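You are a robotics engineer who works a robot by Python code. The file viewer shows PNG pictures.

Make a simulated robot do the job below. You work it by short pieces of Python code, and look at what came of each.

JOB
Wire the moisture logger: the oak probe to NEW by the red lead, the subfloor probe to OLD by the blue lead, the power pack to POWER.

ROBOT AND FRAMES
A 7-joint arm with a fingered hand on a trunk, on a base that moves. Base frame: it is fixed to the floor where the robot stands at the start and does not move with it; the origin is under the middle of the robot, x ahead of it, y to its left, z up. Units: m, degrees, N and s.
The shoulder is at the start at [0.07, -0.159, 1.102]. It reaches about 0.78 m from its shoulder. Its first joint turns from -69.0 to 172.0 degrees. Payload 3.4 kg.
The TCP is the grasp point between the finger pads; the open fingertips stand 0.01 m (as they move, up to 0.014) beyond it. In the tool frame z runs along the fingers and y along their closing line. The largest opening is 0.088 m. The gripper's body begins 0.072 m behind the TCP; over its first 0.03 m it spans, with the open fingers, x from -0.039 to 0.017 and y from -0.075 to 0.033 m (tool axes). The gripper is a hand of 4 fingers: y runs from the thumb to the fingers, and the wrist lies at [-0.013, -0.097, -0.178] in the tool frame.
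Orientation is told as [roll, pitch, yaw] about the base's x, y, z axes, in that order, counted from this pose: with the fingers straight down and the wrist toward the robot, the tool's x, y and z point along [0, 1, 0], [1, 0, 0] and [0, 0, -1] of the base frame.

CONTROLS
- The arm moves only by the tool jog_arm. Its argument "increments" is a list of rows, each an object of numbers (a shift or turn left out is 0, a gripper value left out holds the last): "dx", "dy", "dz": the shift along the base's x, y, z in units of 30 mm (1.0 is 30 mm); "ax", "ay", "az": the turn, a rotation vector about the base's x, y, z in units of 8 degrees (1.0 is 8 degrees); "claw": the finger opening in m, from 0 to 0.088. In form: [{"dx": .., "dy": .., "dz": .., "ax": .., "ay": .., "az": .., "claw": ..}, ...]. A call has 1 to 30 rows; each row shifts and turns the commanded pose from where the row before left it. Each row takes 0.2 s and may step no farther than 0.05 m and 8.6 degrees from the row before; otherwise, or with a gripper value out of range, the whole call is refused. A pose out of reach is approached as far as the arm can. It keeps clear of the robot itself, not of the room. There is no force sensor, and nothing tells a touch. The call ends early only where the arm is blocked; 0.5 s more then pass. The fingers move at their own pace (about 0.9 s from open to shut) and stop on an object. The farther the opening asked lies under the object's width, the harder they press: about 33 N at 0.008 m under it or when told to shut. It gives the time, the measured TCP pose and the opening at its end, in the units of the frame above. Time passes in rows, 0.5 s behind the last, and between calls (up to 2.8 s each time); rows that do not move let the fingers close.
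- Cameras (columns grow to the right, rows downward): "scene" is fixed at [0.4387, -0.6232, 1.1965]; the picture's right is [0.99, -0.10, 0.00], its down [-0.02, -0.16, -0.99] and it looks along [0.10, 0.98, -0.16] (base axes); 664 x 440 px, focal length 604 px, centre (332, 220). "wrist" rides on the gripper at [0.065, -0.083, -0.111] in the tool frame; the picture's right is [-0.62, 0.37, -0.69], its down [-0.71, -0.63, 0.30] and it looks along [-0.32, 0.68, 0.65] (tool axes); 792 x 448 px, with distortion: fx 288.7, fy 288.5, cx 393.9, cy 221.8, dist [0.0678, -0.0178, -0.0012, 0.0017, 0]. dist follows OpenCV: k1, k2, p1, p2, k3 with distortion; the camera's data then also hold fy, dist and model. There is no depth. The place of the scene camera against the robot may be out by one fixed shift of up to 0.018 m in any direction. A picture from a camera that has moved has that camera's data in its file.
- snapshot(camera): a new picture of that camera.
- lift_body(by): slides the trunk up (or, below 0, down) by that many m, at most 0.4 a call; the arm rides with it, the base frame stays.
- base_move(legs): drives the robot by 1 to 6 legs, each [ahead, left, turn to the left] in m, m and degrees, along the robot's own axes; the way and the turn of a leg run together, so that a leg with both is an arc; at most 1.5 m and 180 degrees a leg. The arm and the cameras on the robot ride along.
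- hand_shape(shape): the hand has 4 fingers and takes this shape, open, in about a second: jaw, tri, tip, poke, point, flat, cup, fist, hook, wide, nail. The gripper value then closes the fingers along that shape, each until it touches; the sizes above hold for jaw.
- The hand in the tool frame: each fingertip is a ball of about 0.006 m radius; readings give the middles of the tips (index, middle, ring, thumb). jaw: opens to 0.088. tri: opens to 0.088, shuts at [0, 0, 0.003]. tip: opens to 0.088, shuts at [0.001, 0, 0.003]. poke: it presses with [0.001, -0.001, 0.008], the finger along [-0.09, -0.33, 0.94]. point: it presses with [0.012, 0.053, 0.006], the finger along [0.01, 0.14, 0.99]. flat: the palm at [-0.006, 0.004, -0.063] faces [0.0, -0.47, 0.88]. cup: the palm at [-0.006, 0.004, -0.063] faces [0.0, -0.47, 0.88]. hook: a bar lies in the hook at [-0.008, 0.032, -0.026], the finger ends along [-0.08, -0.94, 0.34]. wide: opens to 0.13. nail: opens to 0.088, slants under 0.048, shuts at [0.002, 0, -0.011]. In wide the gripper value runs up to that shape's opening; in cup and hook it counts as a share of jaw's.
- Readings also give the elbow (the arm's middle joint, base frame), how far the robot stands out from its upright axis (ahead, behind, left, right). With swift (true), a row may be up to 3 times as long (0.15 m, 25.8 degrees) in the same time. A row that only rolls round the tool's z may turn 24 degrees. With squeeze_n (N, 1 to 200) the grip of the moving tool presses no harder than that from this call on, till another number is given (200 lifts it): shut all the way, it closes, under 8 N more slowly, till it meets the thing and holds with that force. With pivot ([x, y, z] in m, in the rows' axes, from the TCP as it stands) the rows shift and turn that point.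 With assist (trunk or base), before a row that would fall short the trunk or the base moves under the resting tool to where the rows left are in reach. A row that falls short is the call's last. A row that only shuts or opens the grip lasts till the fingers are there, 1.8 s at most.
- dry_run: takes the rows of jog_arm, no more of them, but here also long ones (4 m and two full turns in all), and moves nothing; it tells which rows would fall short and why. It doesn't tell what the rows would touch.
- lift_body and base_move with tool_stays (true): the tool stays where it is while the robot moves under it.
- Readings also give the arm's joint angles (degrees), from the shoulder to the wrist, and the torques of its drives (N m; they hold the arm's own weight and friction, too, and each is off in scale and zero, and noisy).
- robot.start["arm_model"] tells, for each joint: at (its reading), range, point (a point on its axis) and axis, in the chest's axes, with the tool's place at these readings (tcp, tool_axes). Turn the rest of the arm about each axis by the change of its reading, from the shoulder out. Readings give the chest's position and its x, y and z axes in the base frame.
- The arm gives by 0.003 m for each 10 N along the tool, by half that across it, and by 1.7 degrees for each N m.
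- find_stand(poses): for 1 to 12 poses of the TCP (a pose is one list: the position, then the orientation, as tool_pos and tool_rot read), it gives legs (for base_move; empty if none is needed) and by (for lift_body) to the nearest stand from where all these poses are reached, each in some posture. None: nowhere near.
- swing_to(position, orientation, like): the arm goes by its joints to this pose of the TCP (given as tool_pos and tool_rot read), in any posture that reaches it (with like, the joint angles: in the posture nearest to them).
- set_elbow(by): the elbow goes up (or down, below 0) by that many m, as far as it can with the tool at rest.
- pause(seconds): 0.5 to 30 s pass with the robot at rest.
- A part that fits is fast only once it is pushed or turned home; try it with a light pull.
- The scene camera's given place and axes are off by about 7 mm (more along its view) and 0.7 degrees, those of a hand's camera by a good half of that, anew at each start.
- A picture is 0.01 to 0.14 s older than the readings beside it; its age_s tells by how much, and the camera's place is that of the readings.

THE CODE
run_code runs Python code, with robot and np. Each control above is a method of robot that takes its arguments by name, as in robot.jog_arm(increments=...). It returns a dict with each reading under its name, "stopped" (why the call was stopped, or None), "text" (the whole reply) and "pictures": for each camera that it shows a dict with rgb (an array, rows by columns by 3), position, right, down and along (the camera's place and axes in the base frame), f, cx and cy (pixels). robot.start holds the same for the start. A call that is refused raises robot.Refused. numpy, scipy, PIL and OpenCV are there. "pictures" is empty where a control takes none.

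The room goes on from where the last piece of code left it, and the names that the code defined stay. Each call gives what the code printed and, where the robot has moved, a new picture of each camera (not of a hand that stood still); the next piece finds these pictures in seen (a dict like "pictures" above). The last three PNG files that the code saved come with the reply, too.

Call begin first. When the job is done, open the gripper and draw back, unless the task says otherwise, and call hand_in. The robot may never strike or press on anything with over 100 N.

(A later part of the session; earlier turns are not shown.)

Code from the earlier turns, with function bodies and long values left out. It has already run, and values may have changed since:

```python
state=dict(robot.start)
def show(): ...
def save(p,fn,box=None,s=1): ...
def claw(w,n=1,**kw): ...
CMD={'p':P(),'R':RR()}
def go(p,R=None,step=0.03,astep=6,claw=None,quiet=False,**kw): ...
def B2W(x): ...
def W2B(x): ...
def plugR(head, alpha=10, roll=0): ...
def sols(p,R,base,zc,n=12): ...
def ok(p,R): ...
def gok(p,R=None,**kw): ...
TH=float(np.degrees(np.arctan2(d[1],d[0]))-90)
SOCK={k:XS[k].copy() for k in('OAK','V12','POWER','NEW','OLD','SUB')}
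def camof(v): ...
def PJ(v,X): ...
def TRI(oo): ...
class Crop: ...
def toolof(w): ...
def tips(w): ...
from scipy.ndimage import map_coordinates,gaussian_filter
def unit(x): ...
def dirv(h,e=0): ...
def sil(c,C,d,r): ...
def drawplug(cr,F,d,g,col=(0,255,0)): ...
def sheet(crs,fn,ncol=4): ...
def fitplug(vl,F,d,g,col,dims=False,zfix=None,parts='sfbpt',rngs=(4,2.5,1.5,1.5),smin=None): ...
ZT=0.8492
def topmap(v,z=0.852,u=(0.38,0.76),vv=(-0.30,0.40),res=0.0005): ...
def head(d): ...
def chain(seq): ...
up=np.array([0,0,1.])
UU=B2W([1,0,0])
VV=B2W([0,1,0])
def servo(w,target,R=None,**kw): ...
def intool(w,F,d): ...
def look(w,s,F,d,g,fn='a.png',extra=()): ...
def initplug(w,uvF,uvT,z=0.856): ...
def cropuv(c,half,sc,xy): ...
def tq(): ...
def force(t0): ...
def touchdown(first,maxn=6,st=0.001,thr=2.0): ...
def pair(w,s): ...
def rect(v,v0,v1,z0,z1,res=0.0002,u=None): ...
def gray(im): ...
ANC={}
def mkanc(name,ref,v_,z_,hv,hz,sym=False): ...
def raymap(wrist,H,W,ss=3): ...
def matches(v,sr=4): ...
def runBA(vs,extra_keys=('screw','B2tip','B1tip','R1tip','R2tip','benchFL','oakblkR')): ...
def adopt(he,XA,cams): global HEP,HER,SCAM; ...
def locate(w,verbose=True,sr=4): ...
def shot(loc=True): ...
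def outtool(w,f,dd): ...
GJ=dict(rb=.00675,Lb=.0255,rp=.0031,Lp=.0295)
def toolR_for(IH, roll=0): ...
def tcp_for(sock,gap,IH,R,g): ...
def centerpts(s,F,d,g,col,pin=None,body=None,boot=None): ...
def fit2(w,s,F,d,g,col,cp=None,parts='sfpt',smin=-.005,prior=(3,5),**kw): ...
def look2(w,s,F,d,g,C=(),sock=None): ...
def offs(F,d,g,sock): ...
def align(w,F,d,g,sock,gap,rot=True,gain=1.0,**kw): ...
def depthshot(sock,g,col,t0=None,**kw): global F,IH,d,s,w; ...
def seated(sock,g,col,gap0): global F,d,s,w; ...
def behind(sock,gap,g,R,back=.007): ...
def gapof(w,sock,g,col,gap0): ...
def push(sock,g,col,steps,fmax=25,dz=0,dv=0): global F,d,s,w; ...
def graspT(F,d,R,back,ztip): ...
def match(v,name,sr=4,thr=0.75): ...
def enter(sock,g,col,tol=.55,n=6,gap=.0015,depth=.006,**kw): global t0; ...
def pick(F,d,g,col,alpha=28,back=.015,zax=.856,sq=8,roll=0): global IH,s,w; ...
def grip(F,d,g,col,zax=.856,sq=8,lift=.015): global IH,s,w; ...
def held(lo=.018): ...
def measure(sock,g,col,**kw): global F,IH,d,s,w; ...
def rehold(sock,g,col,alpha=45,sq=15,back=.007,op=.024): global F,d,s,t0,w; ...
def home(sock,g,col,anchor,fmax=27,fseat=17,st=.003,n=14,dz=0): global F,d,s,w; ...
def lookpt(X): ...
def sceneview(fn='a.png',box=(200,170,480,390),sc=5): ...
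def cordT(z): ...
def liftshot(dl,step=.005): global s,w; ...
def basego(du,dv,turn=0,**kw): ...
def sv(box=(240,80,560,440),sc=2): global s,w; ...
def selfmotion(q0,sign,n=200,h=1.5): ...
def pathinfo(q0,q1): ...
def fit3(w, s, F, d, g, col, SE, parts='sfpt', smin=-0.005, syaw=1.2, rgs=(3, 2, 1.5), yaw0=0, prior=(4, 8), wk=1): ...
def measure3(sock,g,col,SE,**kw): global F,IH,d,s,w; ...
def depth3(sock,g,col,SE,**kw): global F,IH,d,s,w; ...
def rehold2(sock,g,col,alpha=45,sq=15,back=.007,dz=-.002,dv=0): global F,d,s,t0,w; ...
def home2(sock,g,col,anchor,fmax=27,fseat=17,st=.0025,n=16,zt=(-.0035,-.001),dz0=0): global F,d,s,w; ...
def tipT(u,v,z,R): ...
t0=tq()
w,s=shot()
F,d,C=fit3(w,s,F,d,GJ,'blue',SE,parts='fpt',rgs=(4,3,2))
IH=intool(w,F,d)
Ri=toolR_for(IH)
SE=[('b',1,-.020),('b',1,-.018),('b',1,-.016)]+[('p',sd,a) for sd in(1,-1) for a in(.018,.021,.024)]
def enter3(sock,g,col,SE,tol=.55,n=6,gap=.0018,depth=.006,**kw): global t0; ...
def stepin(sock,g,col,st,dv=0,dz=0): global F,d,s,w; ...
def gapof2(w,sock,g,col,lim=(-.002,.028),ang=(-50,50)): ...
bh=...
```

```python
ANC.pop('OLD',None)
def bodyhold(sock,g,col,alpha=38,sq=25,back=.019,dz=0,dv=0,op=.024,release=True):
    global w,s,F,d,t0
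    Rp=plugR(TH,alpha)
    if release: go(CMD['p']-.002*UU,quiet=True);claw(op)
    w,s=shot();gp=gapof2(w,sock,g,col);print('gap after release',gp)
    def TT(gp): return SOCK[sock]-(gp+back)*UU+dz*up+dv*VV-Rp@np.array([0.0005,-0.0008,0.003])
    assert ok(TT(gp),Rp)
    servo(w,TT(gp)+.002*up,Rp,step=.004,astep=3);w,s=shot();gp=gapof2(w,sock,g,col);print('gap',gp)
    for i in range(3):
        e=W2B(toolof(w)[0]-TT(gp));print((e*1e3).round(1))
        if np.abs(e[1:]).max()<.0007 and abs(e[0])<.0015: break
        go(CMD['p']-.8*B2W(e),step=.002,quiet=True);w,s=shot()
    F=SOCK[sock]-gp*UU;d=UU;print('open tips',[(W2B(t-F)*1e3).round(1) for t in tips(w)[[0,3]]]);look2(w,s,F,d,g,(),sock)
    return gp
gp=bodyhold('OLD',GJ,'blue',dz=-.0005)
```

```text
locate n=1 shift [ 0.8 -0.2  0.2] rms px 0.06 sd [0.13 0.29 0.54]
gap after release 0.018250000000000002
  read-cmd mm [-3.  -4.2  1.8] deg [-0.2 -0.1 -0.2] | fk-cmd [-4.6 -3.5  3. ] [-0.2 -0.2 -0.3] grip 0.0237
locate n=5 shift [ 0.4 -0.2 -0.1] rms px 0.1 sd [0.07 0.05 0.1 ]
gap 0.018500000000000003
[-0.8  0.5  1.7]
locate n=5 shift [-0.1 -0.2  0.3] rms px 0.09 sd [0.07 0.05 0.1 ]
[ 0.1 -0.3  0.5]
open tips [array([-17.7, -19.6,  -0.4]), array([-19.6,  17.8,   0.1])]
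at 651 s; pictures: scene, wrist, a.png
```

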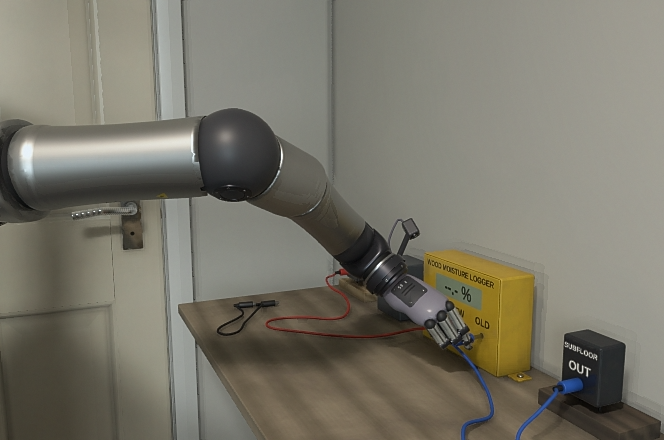

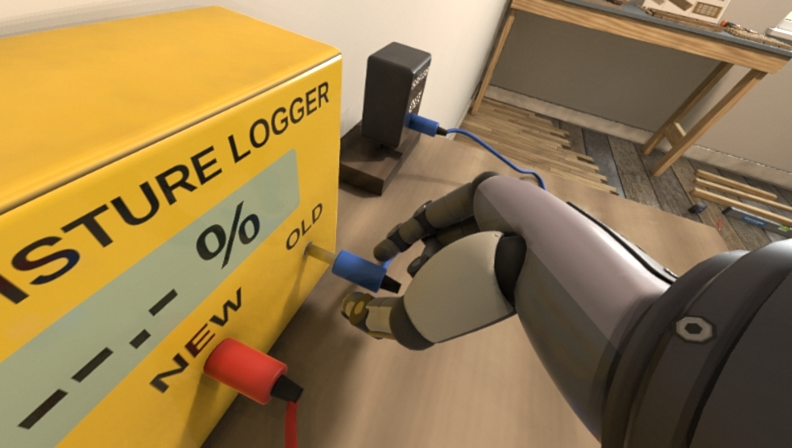

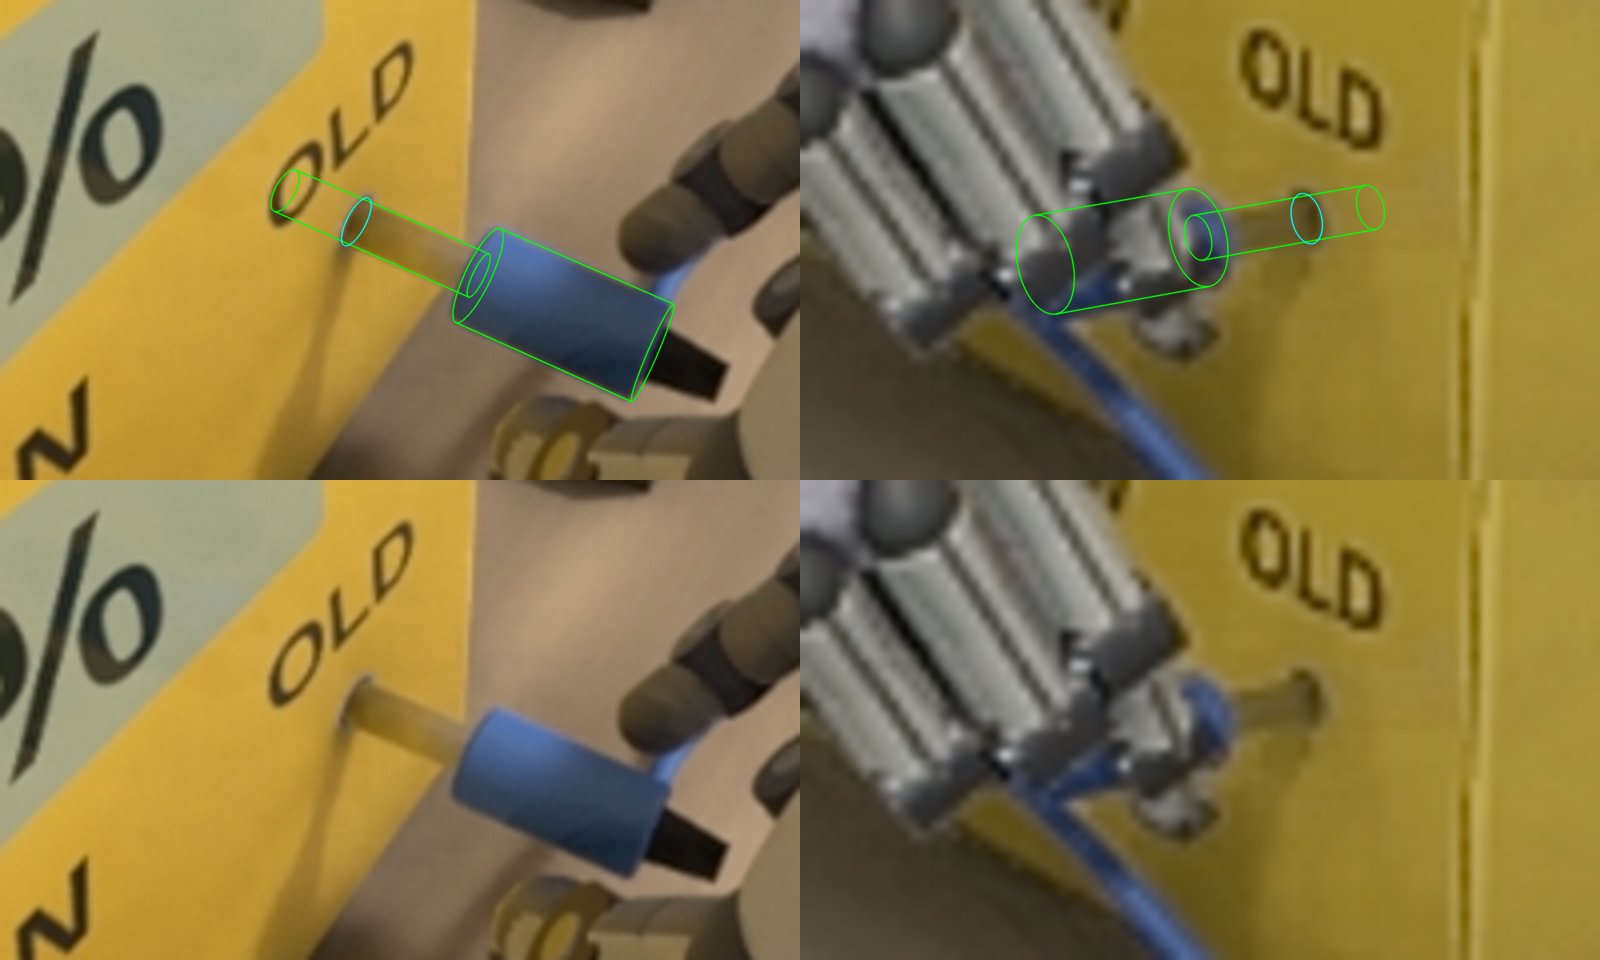

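```python
def home3(sock,g,col,anchor,fmax=27,fseat=15,st=.003,n=16,lo=.016):
    global w,s,F,d
    f=W2B(force(t0))
    for i in range(n):
        dz=float(np.clip(.00012*f[2],-.0005,.0005));dv=float(np.clip(.00012*f[1],-.0005,.0005))
        go(CMD['p']+B2W([st,dv,dz]),step=.001,quiet=True);w,s=shot(False);locate(w,False);f=W2B(force(t0));gp=gapof2(w,sock,g,col)
        m=match(s,anchor,2);mv=None if m is None else np.round(m[0]-PJ(s,ANC[anchor]['X'])[0],1)
        tm=W2B(tips(w)[[0,3]].mean(0)-SOCK[sock]);t_=np.array(state['fingertips'])
        print('gap %.1f'%(gp*1e3),'force',f.round(1),'tips mid',(tm*1e3).round(1),'behind front %.1f'%((-tm[0]-gp)*1e3),'box px',mv,t_[0],t_[3])
        if -f[0]>fmax or (gp<.0007 and -f[0]>fseat) or (mv is not None and np.abs(mv).max()>1): break
        if abs(tm[2])>.004 or abs(t_[0,0]-t_[3,0])>.009 or t_[0,1]-t_[3,1]<lo or -tm[0]<.010: print('slipping');break
    F=SOCK[sock]-gp*UU;d=UU;look2(w,s,F,d,g,(),sock)
t0=tq();claw(0.0,squeeze_n=24);w,s=shot();print(state['fingertips'],state['grip_width'],W2B(force(t0)).round(1),[(W2B(t-SOCK['OLD'])*1e3).round(1) for t in tips(w)[[0,3]]])
held(.016);home3('OLD',GJ,'blue','tGGER')
```

```text
locate n=5 shift [-0.1 -0.   0.1] rms px 0.11 sd [0.07 0.05 0.1 ]
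[[0.0012, 0.0084, 0.003], [-0.0066, -0.003, -0.0457], [-0.0203, -0.0056, -0.0507], [0.0002, -0.0113, 0.0018]] 0.0082 [ 0.9 -0.6 -1. ] [array([-36.8,  -9.5,   0.2]), array([-38.3,  10.2,   0.5])]
gap 18.3 force [-3.9 -0.7 -0.2] tips mid [-36.7  -0.1   1.6] behind front 18.5 box px None [0.0012 0.0084 0.003 ] [ 0.0002 -0.0113  0.0018]
gap 15.3 force [-3.9 -0.3  0.5] tips mid [-33.4  -0.4   0.2] behind front 18.1 box px None [0.0012 0.0084 0.003 ] [ 0.0002 -0.0113  0.0018]
gap 13.0 force [-5.3  0.4  0.1] tips mid [-31.   -0.5   0.8] behind front 18.0 box px None [0.0012 0.0084 0.003 ] [ 0.0002 -0.0113  0.0018]
gap 11.5 force [-8.1 -0.3 -0.2] tips mid [-28.9  -0.7   0.5] behind front 17.4 box px None [0.0012 0.0084 0.003 ] [-0.0005 -0.0106  0.0036]
gap 10.5 force [-12.    0.3  -0.8] tips mid [-27.5  -0.7   0.7] behind front 17.0 box px None [0.0012 0.0084 0.003 ] [-0.0005 -0.0106  0.0036]
gap 5.2 force [-10.1   0.7  -0.6] tips mid [-22.7  -0.5   1.2] behind front 17.5 box px None [0.0012 0.0084 0.003 ] [ 0.0005 -0.0107  0.0025]
gap 2.0 force [-9.5 -0.  -0.4] tips mid [-20.2   0.3   1.2] behind front 18.2 box px None [0.0012 0.0084 0.003 ] [ 0.0005 -0.0107  0.0025]
gap 0.3 force [-10.6   0.6  -0.2] tips mid [-17.6   0.    1. ] behind front 17.4 box px None [0.0012 0.0084 0.003 ] [ 0.0005 -0.0107  0.0025]
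gap 0.3 force [-13.1   1.4   0.4] tips mid [-17.2  -0.1   0.9] behind front 16.9 box px None [0.0012 0.0084 0.003 ] [ 0.0005 -0.0107  0.0025]
gap 0.3 force [-16.4   2.    0.2] tips mid [-16.   -0.4   1.9] behind front 15.7 box px None [0.0012 0.0084 0.003 ] [-0.0019 -0.0103  0.0009]
at 664 s; pictures: scene, wrist, a.png
```

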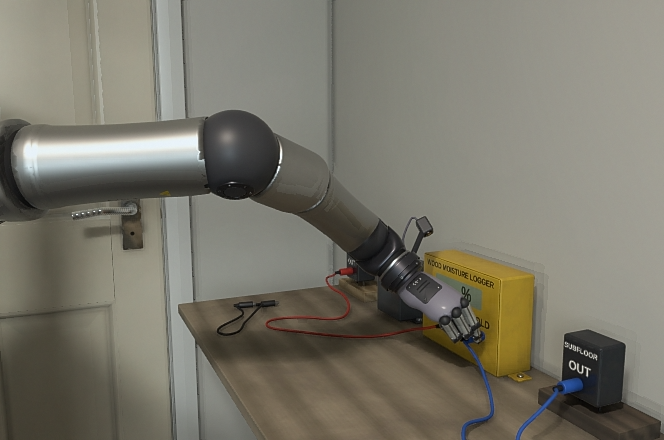

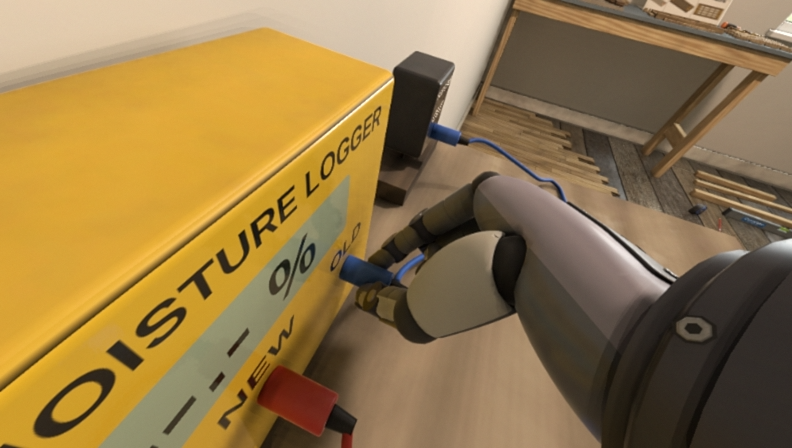

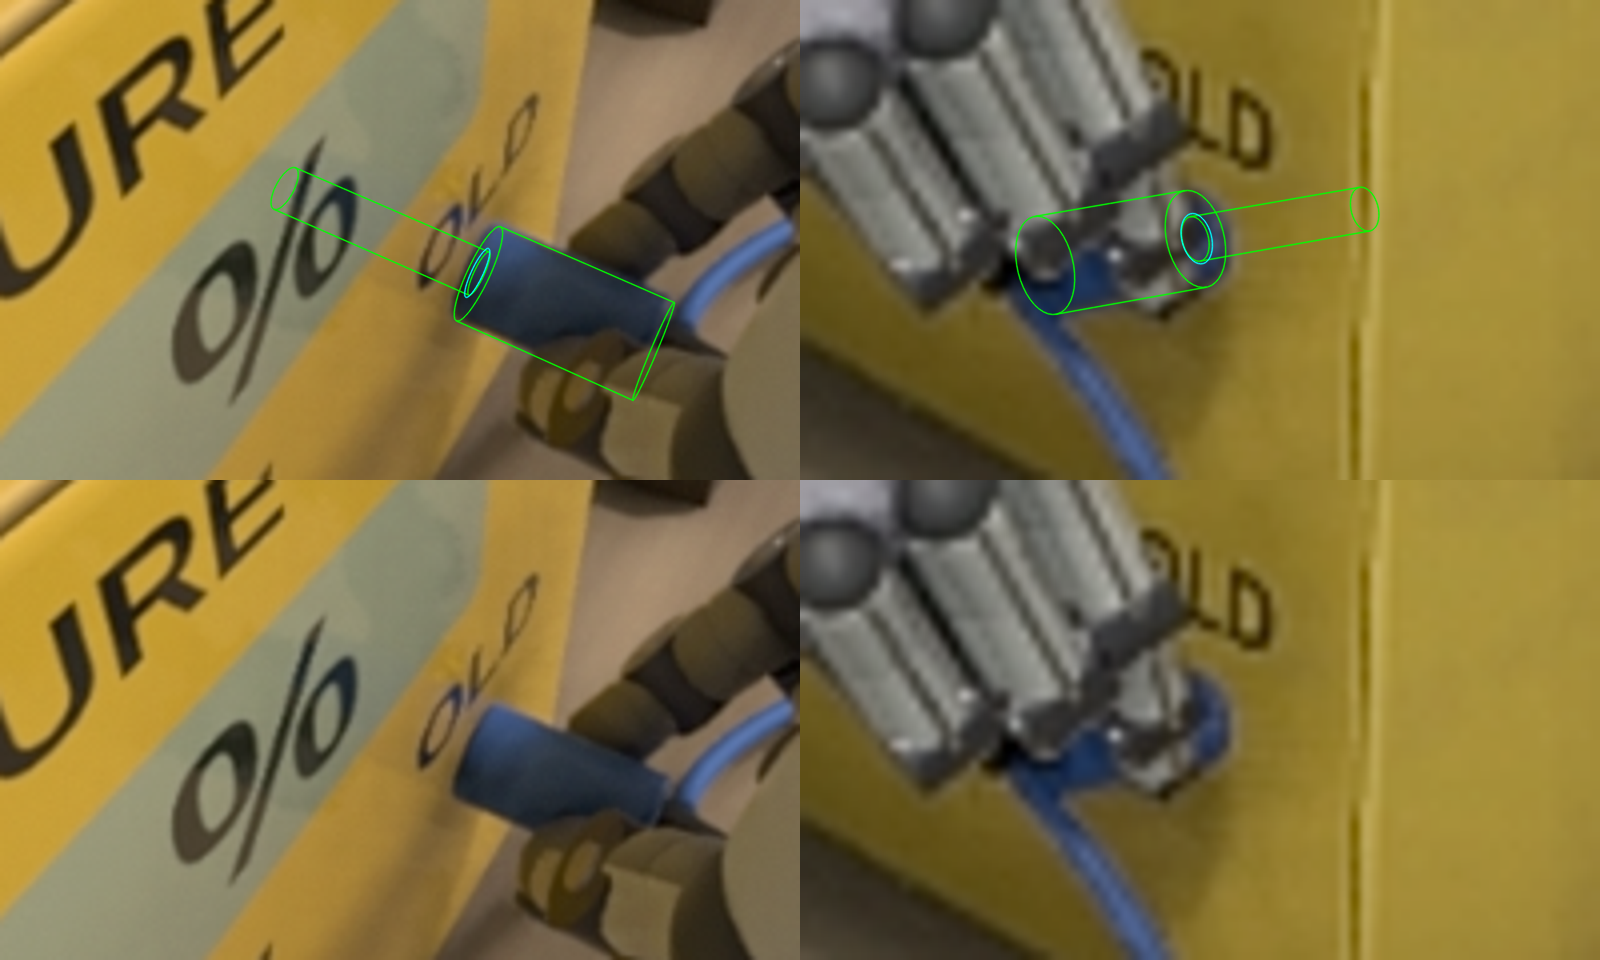

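```python
def finish(sock,g,col,pull=3.5,op=.024):
    global w,s
    f=W2B(force(t0));st=f[0]*.00045
    for i in range(6):
        go(CMD['p']+B2W([st,0,0]),step=.0015,quiet=True);w,s=shot(False);locate(w,False);f=W2B(force(t0));print('pull',f.round(1),'gap %.1f'%(gapof2(w,sock,g,col)*1e3));st=-.0018
        if f[0]>pull: break
    go(CMD['p']+B2W([f[0]*.0005+.002,0,0]),step=.0015,quiet=True);print(W2B(force(t0)).round(1))
    claw(op);go(CMD['p']-.003*UU,quiet=True);w,s=shot();print('gap',gapof2(w,sock,g,col));look2(w,s,SOCK[sock],UU,g,(),sock)
    gok(CMD['p']+.04*up-.015*UU,step=.008)
finish('OLD',GJ,'blue')
gok(B2W([.58,0.0,1.0]),plugR(TH,30),step=.02);w,s=shot();save(s,'b.png',(400,280,640,440),5)
```

```text
pull [-3.7 -0.1 -0.7] gap 0.5
pull [-0.8 -1.2 -1.5] gap 0.3
pull [ 2.7 -1.3  1.8] gap 0.3
pull [ 5.  -0.8  0.2] gap 0.3
[-1.3 -0.8  2.4]
locate n=5 shift [ 0.5  0.4 -0.1] rms px 0.18 sd [0.07 0.07 0.13]
gap 0.0005
  read-cmd mm [-3.1 -3.4  4. ] deg [-0.2 -0.1 -0.3] | fk-cmd [-3.9 -3.1  3.5] [-0.2 -0.2 -0.2] grip 0.0245
  read-cmd mm [-3.1 -3.9  3.9] deg [-0.1 -0.3  0.2] | fk-cmd [-3.9 -3.5  3.7] [-0.2 -0.4  0.1] grip 0.0245
locate n=9 shift [ 0.9 -0.1  0.5] rms px 0.1 sd [0.12 0.12 0.18]
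at 674 s; pictures: scene, wrist, a.png, b.png
```

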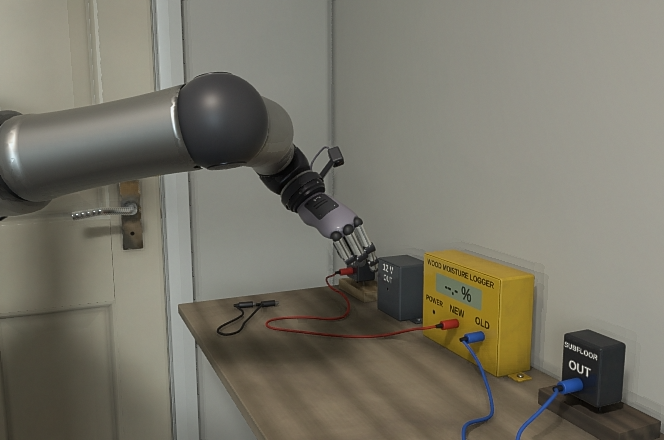

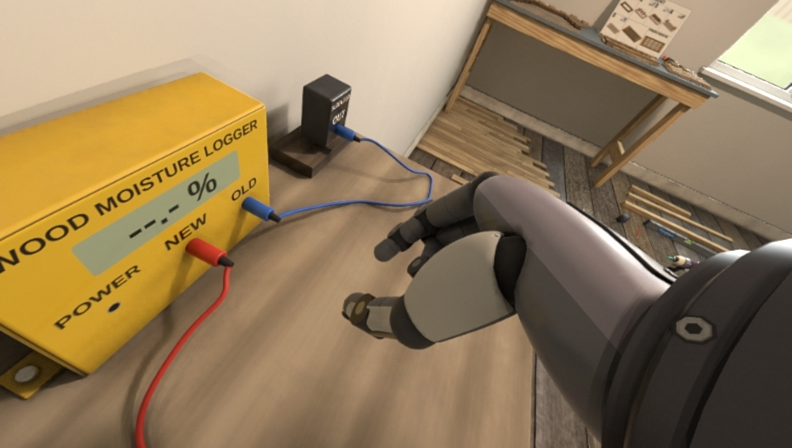

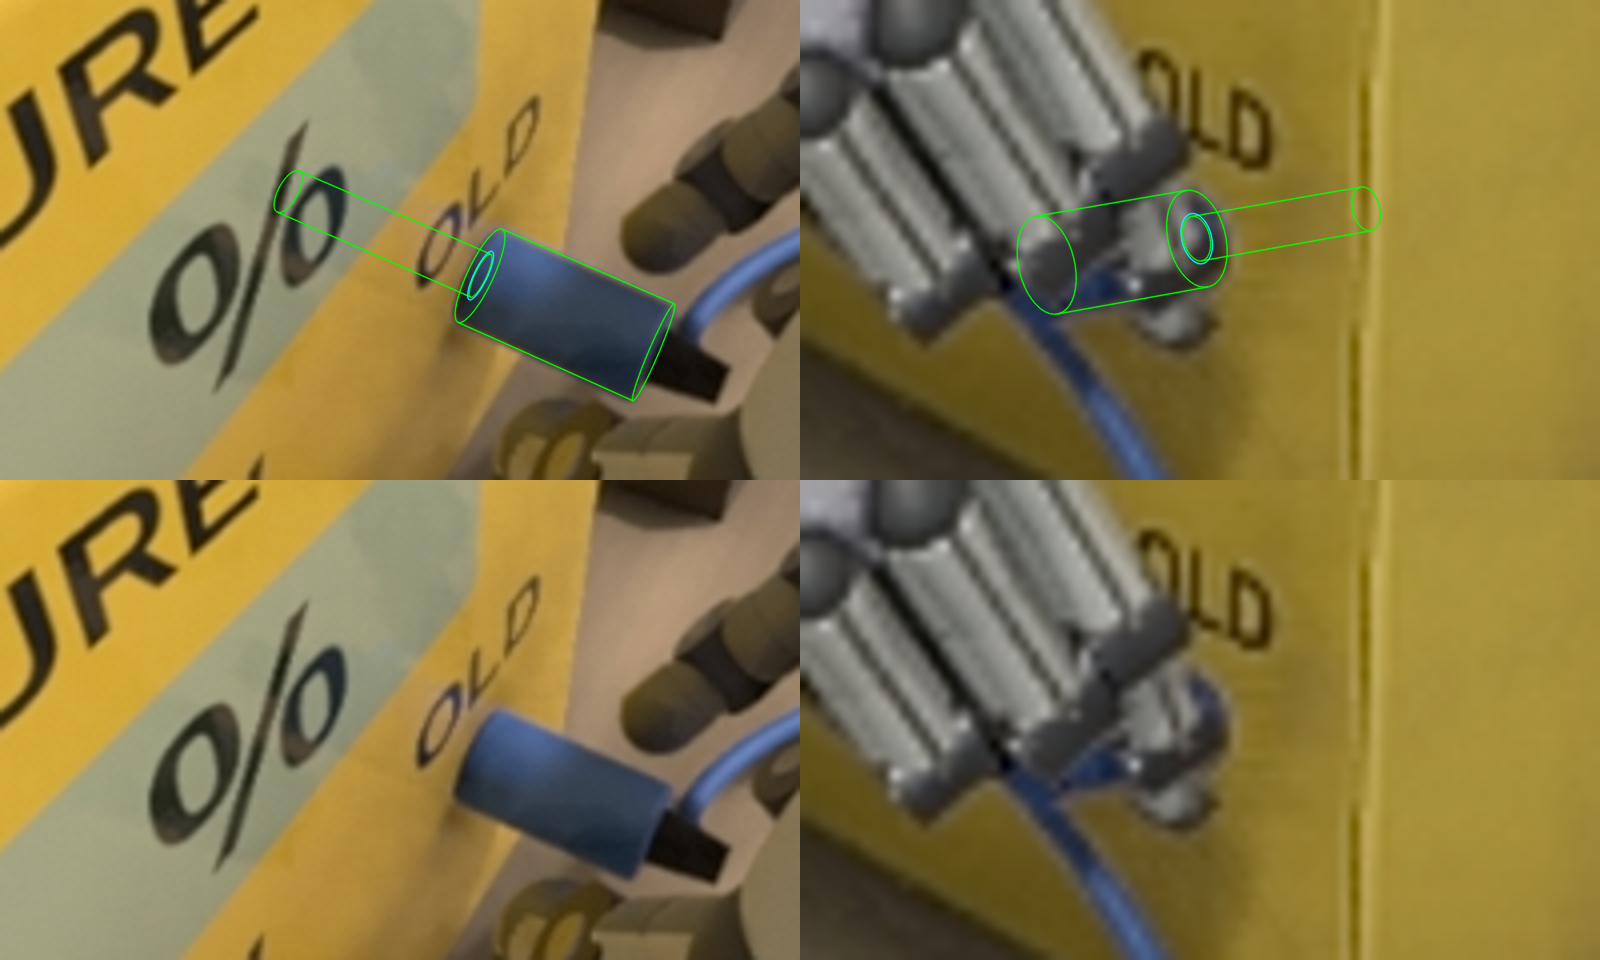

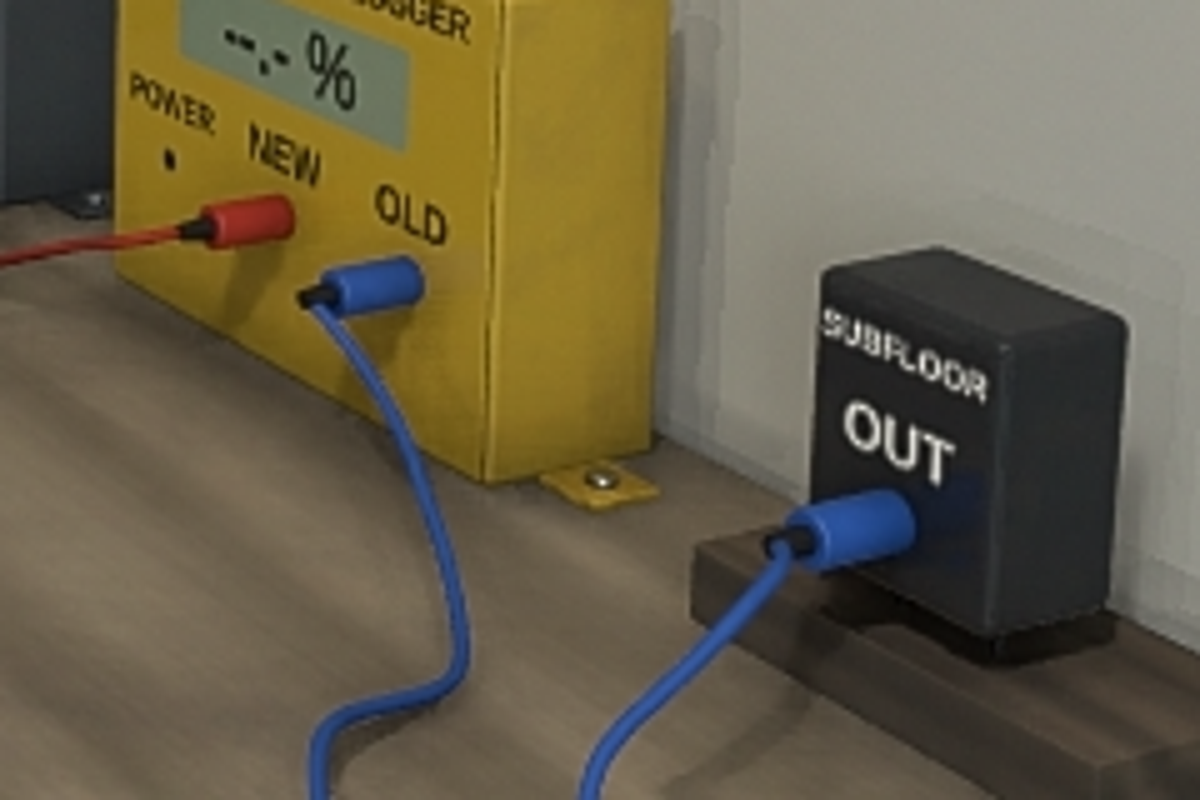

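```python
poses={'K1':(B2W([.547,.339,ZT+.01]),plugR(TH-3,28)),'K2':(B2W([.505,.35,ZT+.01]),plugR(TH-10,28)),'V12a':(B2W([.66,.196,.90]),plugR(TH,25)),'V12b':(B2W([.70,.196,.90]),plugR(TH,40)),'PWa':(B2W([.66,.046,.90]),plugR(TH,25)),'PWb':(B2W([.70,.046,.90]),plugR(TH,40))}
for (bu,bv,hd) in((-.03,.093,49.5),(-.03,.245,50),(-.03,.245,62),(-.03,.245,72),(.0,.245,62),(.02,.245,72)):
    b=B2W([bu,bv,0]);print('base',bu,bv,hd)
    for k,(p,R_) in poses.items():
        so=[x for x in sols(p,R_,(b[0],b[1],hd),1.142,n=24) if x[1][2]>10 and x[1][5]>25];print('  ',k,so[:1])
print(state.get('stands out'),[k for k in state])
```

```text
base -0.03 0.093 49.5
   K1 []
   K2 []
   V12a [(30.0, array([ 96.,  12.,  41.,  39.,  92.,  85., -24.]), 1.15)]
   V12b [(31.0, array([ 91.,  10.,  42.,  33.,  80.,  79., -15.]), 1.12)]
   PWa [(49.0, array([117.,  27.,  15.,  73.,  98.,  66., -17.]), 1.23)]
   PWb [(50.0, array([111.,  27.,  17.,  70.,  83.,  63.,  -1.]), 1.21)]
base -0.03 0.245 50
   K1 [(35.0, array([110.,  12.,  28.,  81.,  99.,  78.,  10.]), 1.21)]
   K2 [(31.0, array([111.,   8.,  28.,  83., 107.,  81.,  18.]), 1.22)]
   V12a [(42.0, array([114.,  35.,  26.,  74.,  87.,  73., -16.]), 1.22)]
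   V12b [(47.0, array([110.,  33.,  25.,  71.,  75.,  68.,  -1.]), 1.2)]
   PWa [(43.0, array([123.,  61.,  24.,  82.,  68.,  72., -25.]), 1.2)]
   PWb [(51.0, array([119.,  56.,  19.,  79.,  59.,  62.,  -6.]), 1.2)]
base -0.03 0.245 62
   K1 [(42.0, array([118.,  19.,  12.,  91., 104.,  69.,  14.]), 1.24)]
   K2 [(32.0, array([114.,  27.,  27.,  94.,  99.,  83.,  24.]), 1.22)]
   V12a [(38.0, array([124.,  55.,  20.,  83.,  78.,  77., -14.]), 1.21)]
   V12b [(33.0, array([105.,  64.,  46.,  80.,  52.,  82.,  -6.]), 1.16)]
   PWa [(30.0, array([ 81.,  91.,  83.,  87.,  48.,  85., -34.]), 1.14)]
   PWb [(40.0, array([ 95.,  89.,  63.,  84.,  38.,  75., -20.]), 1.13)]
base -0.03 0.245 72
   K1 [(28.0, array([117.,  50.,  25.,  98.,  82.,  87.,  18.]), 1.21)]
   K2 [(19.0, array([111.,  52.,  37., 101.,  85.,  96.,  27.]), 1.19)]
   V12a [(24.0, array([133.,  82.,  26.,  88.,  58.,  91., -20.]), 1.16)]
   V12b [(35.0, array([131.,  75.,  16.,  85.,  53.,  80.,  -4.]), 1.17)]
   PWa [(41.0, array([ 47., 106., 104.,  89.,  57.,  74., -29.]), 1.18)]
   PWb [(43.0, array([ 83., 103.,  74.,  86.,  38.,  72., -20.]), 1.14)]
base 0.0 0.245 62
   K1 [(34.0, array([116.,  30.,  25.,  98.,  93.,  81.,  21.]), 1.23)]
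   K2 [(39.0, array([119.,  16.,  17., 100., 110.,  73.,  26.]), 1.25)]
   V12a [(39.0, array([131.,  54.,  12.,  92.,  79.,  76.,  -8.]), 1.23)]
   V12b [(34.0, array([118.,  62.,  28.,  89.,  57.,  81.,   2.]), 1.19)]
   PWa [(29.0, array([ 63.,  96.,  99.,  96.,  49.,  86., -30.]), 1.15)]
   PWb [(37.0, array([ 70.,  94.,  88.,  93.,  36.,  78., -16.]), 1.14)]
base 0.02 0.245 72
   K1 [(33.0, array([123.,  43.,  18., 109.,  88.,  82.,  27.]), 1.23)]
   K2 [(20.0, array([113.,  50.,  35., 110.,  88.,  95.,  37.]), 1.2)]
   V12a [(15.0, array([ 72.,  92.,  92., 102.,  52., 100., -16.]), 1.14)]
   V12b [(21.0, array([76., 90., 83., 99., 40., 94., -5.]), 1.13)]
   PWa [(32.0, array([ 35., 115., 108., 103.,  60.,  70., -19.]), 1.22)]
   PWb [(37.0, array([ 53., 110.,  93., 101.,  41.,  71.,  -7.]), 1.19)]
[0.535, 0.258, 0.259, 0.484] ['stopped', 'text', 'time', 'tool_pos', 'tool_rot', 'grip_width', 'shape', 'fingertips', 'joint angles', 'joint torques', 'elbow', 'trunk travel left (down, up)', 'robot x, y, heading', 'stands out', 'chest position', 'chest axes', 'pictures', 'arm_model', "joints allow a turn about the tool's z of", 'cut short', 'out of reach, approached as far as the arm can']
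at 674 s; pictures: none, as the robot has not moved
```

```python
basego(0,.13,10.5)
gok(B2W([.565,.32,.93]),plugR(TH-3,22),step=.015,astep=4);w,s=shot();wa=w;show()
gok(B2W([.545,.315,.895]),plugR(TH-3,22),step=.012,astep=4);w,s=shot();wb=w;show()
save(topmap(wa,z=.855,u=(.44,.64),vv=(.22,.42),res=.0002),'c.png');save(Crop(w,PJ(w,B2W([.53,.34,.855]))[0],(110,80),6,1.6).im,'a.png');save(Crop(s,PJ(s,B2W([.53,.34,.855]))[0],(40,25),14,1.6).im,'b.png')
```

```text
t 676.1 pos [0.4693, 0.4114, 1.0034] rot [30.2, -0.4, -60.6] grip 0.0245 q [121.8, 68.1, 53.5, 109.3, 59.7, 106.5, -14.5] base [-0.1069, 0.1982, 59.8] chest [-0.106, 0.2012, 1.145] elbow [0.3382, 0.1584, 1.1958]
base bench [-0.0381  0.2219  0.    ] tcp [0.576  0.2402 1.0034]
  read-cmd mm [1.1 0.4 0.4] deg [-0.   0.1 -0.3] | fk-cmd [0.  0.7 1.4] [-0.   0.  -0.3] grip 0.0245
locate n=6 shift [ 0.2 -0.2 -0.3] rms px 0.08 sd [0.26 0.3  0.27]
t 678.2 pos [0.4345, 0.4839, 0.9304] rot [21.9, 0.0, -74.7] grip 0.0245 q [106.8, 43.7, 54.8, 84.3, 80.4, 102.9, -1.9] base [-0.1069, 0.1983, 59.8] chest [-0.1066, 0.2016, 1.1443] elbow [0.3246, 0.2785, 1.1901]
  read-cmd mm [0.1 0.6 0. ] deg [ 0.1  0.1 -0.2] | fk-cmd [-0.7  1.6  1.5] [ 0.1 -0.  -0.3] grip 0.0245
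locate n=1 shift [0.1 0.1 0. ] rms px 0.0 sd [0.36 0.45 0.31]
t 679.6 pos [0.4161, 0.473, 0.895] rot [21.9, 0.1, -74.6] grip 0.0245 q [103.8, 44.2, 53.6, 88.6, 79.7, 100.4, 4.0] base [-0.1069, 0.1983, 59.8] chest [-0.1067, 0.2014, 1.1443] elbow [0.3258, 0.2819, 1.1792]
at 680 s; pictures: scene, wrist, c.png, a.png, b.png
```

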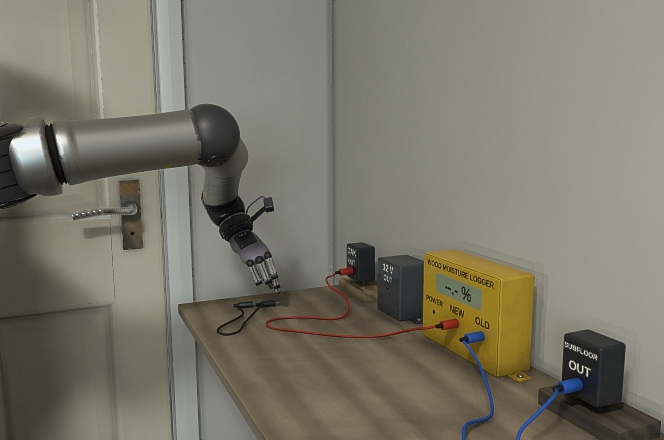

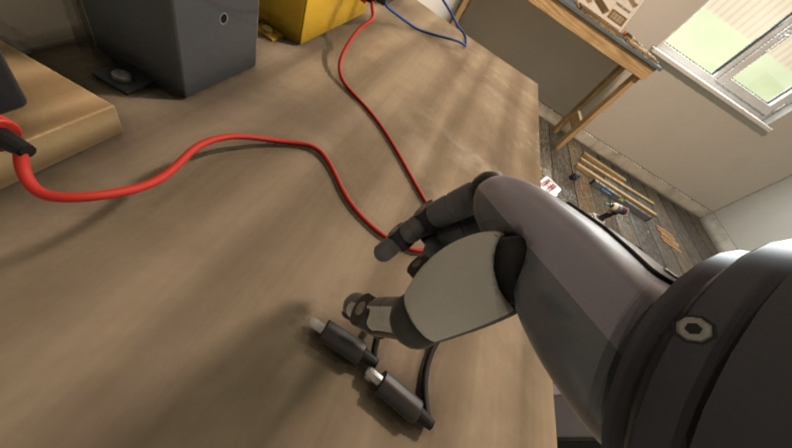

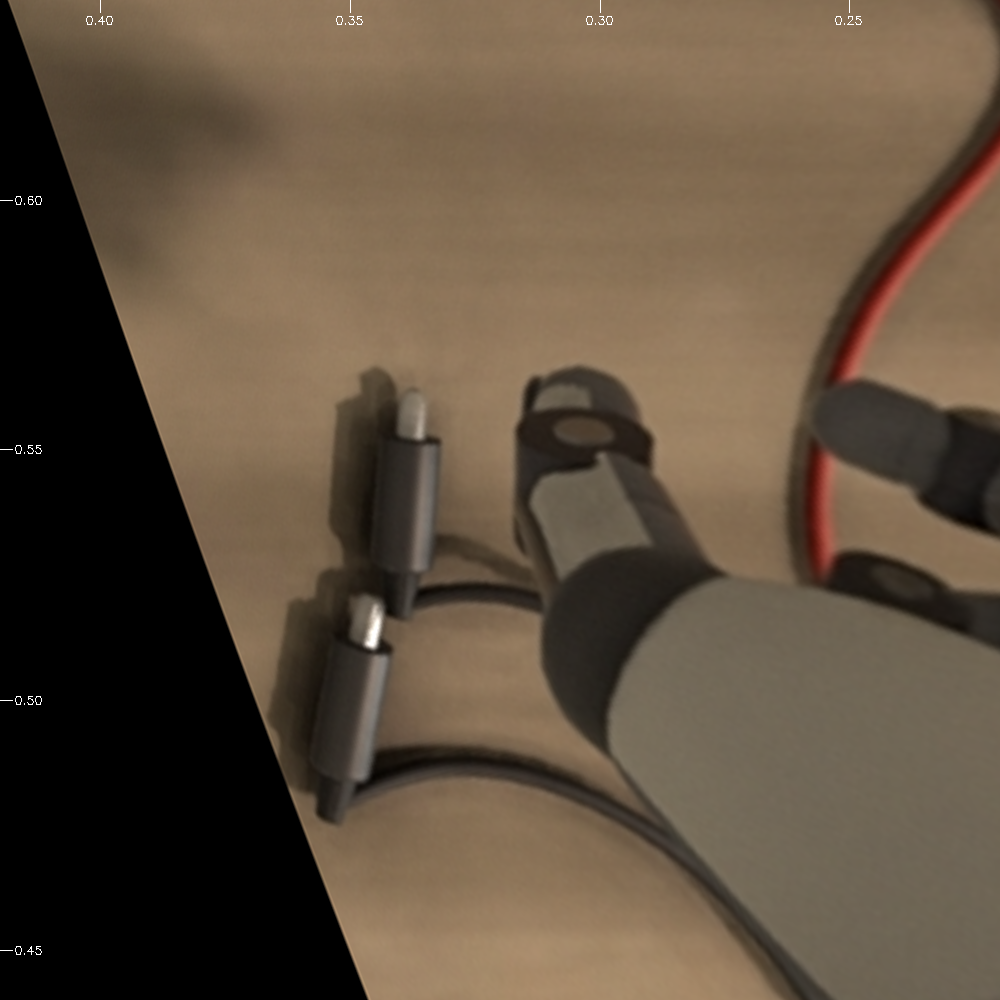

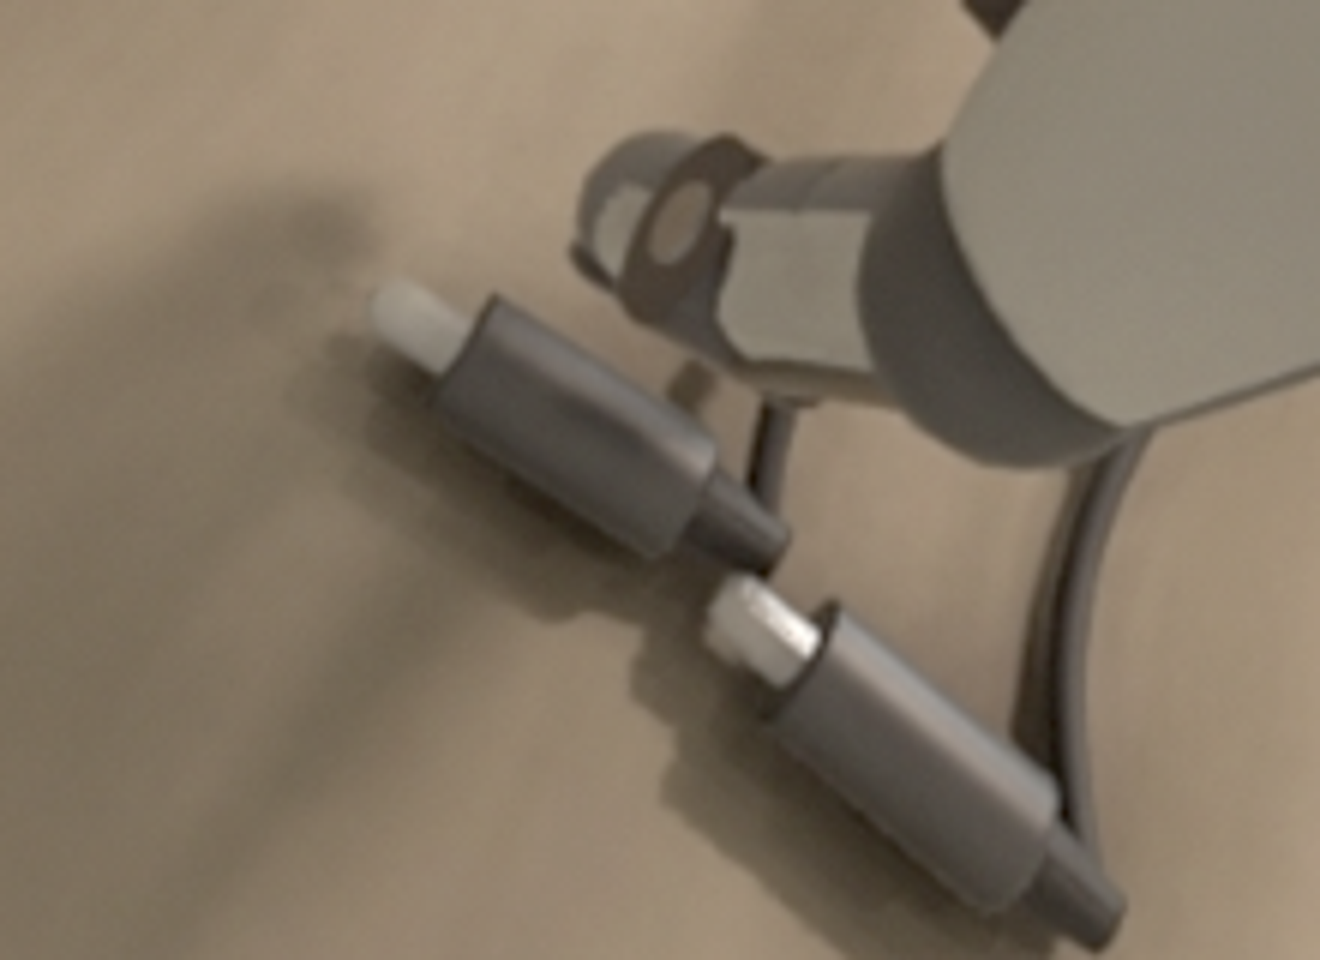

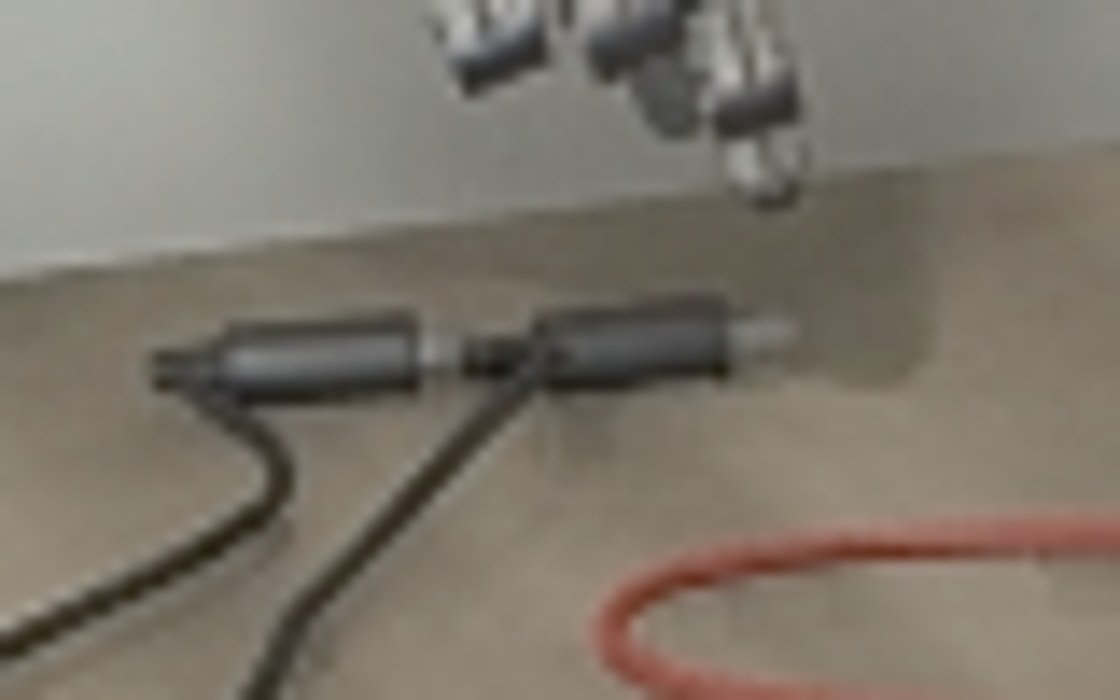

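```python
GB=dict(rb=.0053,Lb=.026,rp=.00275,Lp=.0095)
F,d=B2W([.552,.338,.8545]),dirv(TH-3)
F1,d1,g1=fitplug([wa,wb],F,d,GB,'black',dims=True,rngs=(4,2.5,1.5,1.5))
F2,d2,g2=fitplug([wa,wb],B2W([.510,.3465,.8545]),dirv(TH-11),GB,'black',dims=True,rngs=(4,2.5,1.5,1.5))
crs=[]
for v,hf,sc in((wa,(50,40),8),(wb,(70,56),6),(s,(28,22),14)):
    c=Crop(v,PJ(v,(F1+F2)/2-.008*UU)[0],hf,sc,1.6);drawplug(c,F1,d1,g1);drawplug(c,F2,d2,g2);crs.append(c)
sheet(crs,'a.png',2)
```

```text
plug F [0.5523 0.3375 0.8529] head(bench) -3.4 elev 2.2 dims [ 6.21 26.74  2.61  9.11] med res 0.24
plug F [0.5084 0.3435 0.8487] head(bench) -1.2 elev 1.4 dims [ 3.67 26.67  1.06  8.63] med res 0.15
at 680 s; pictures: a.png
```

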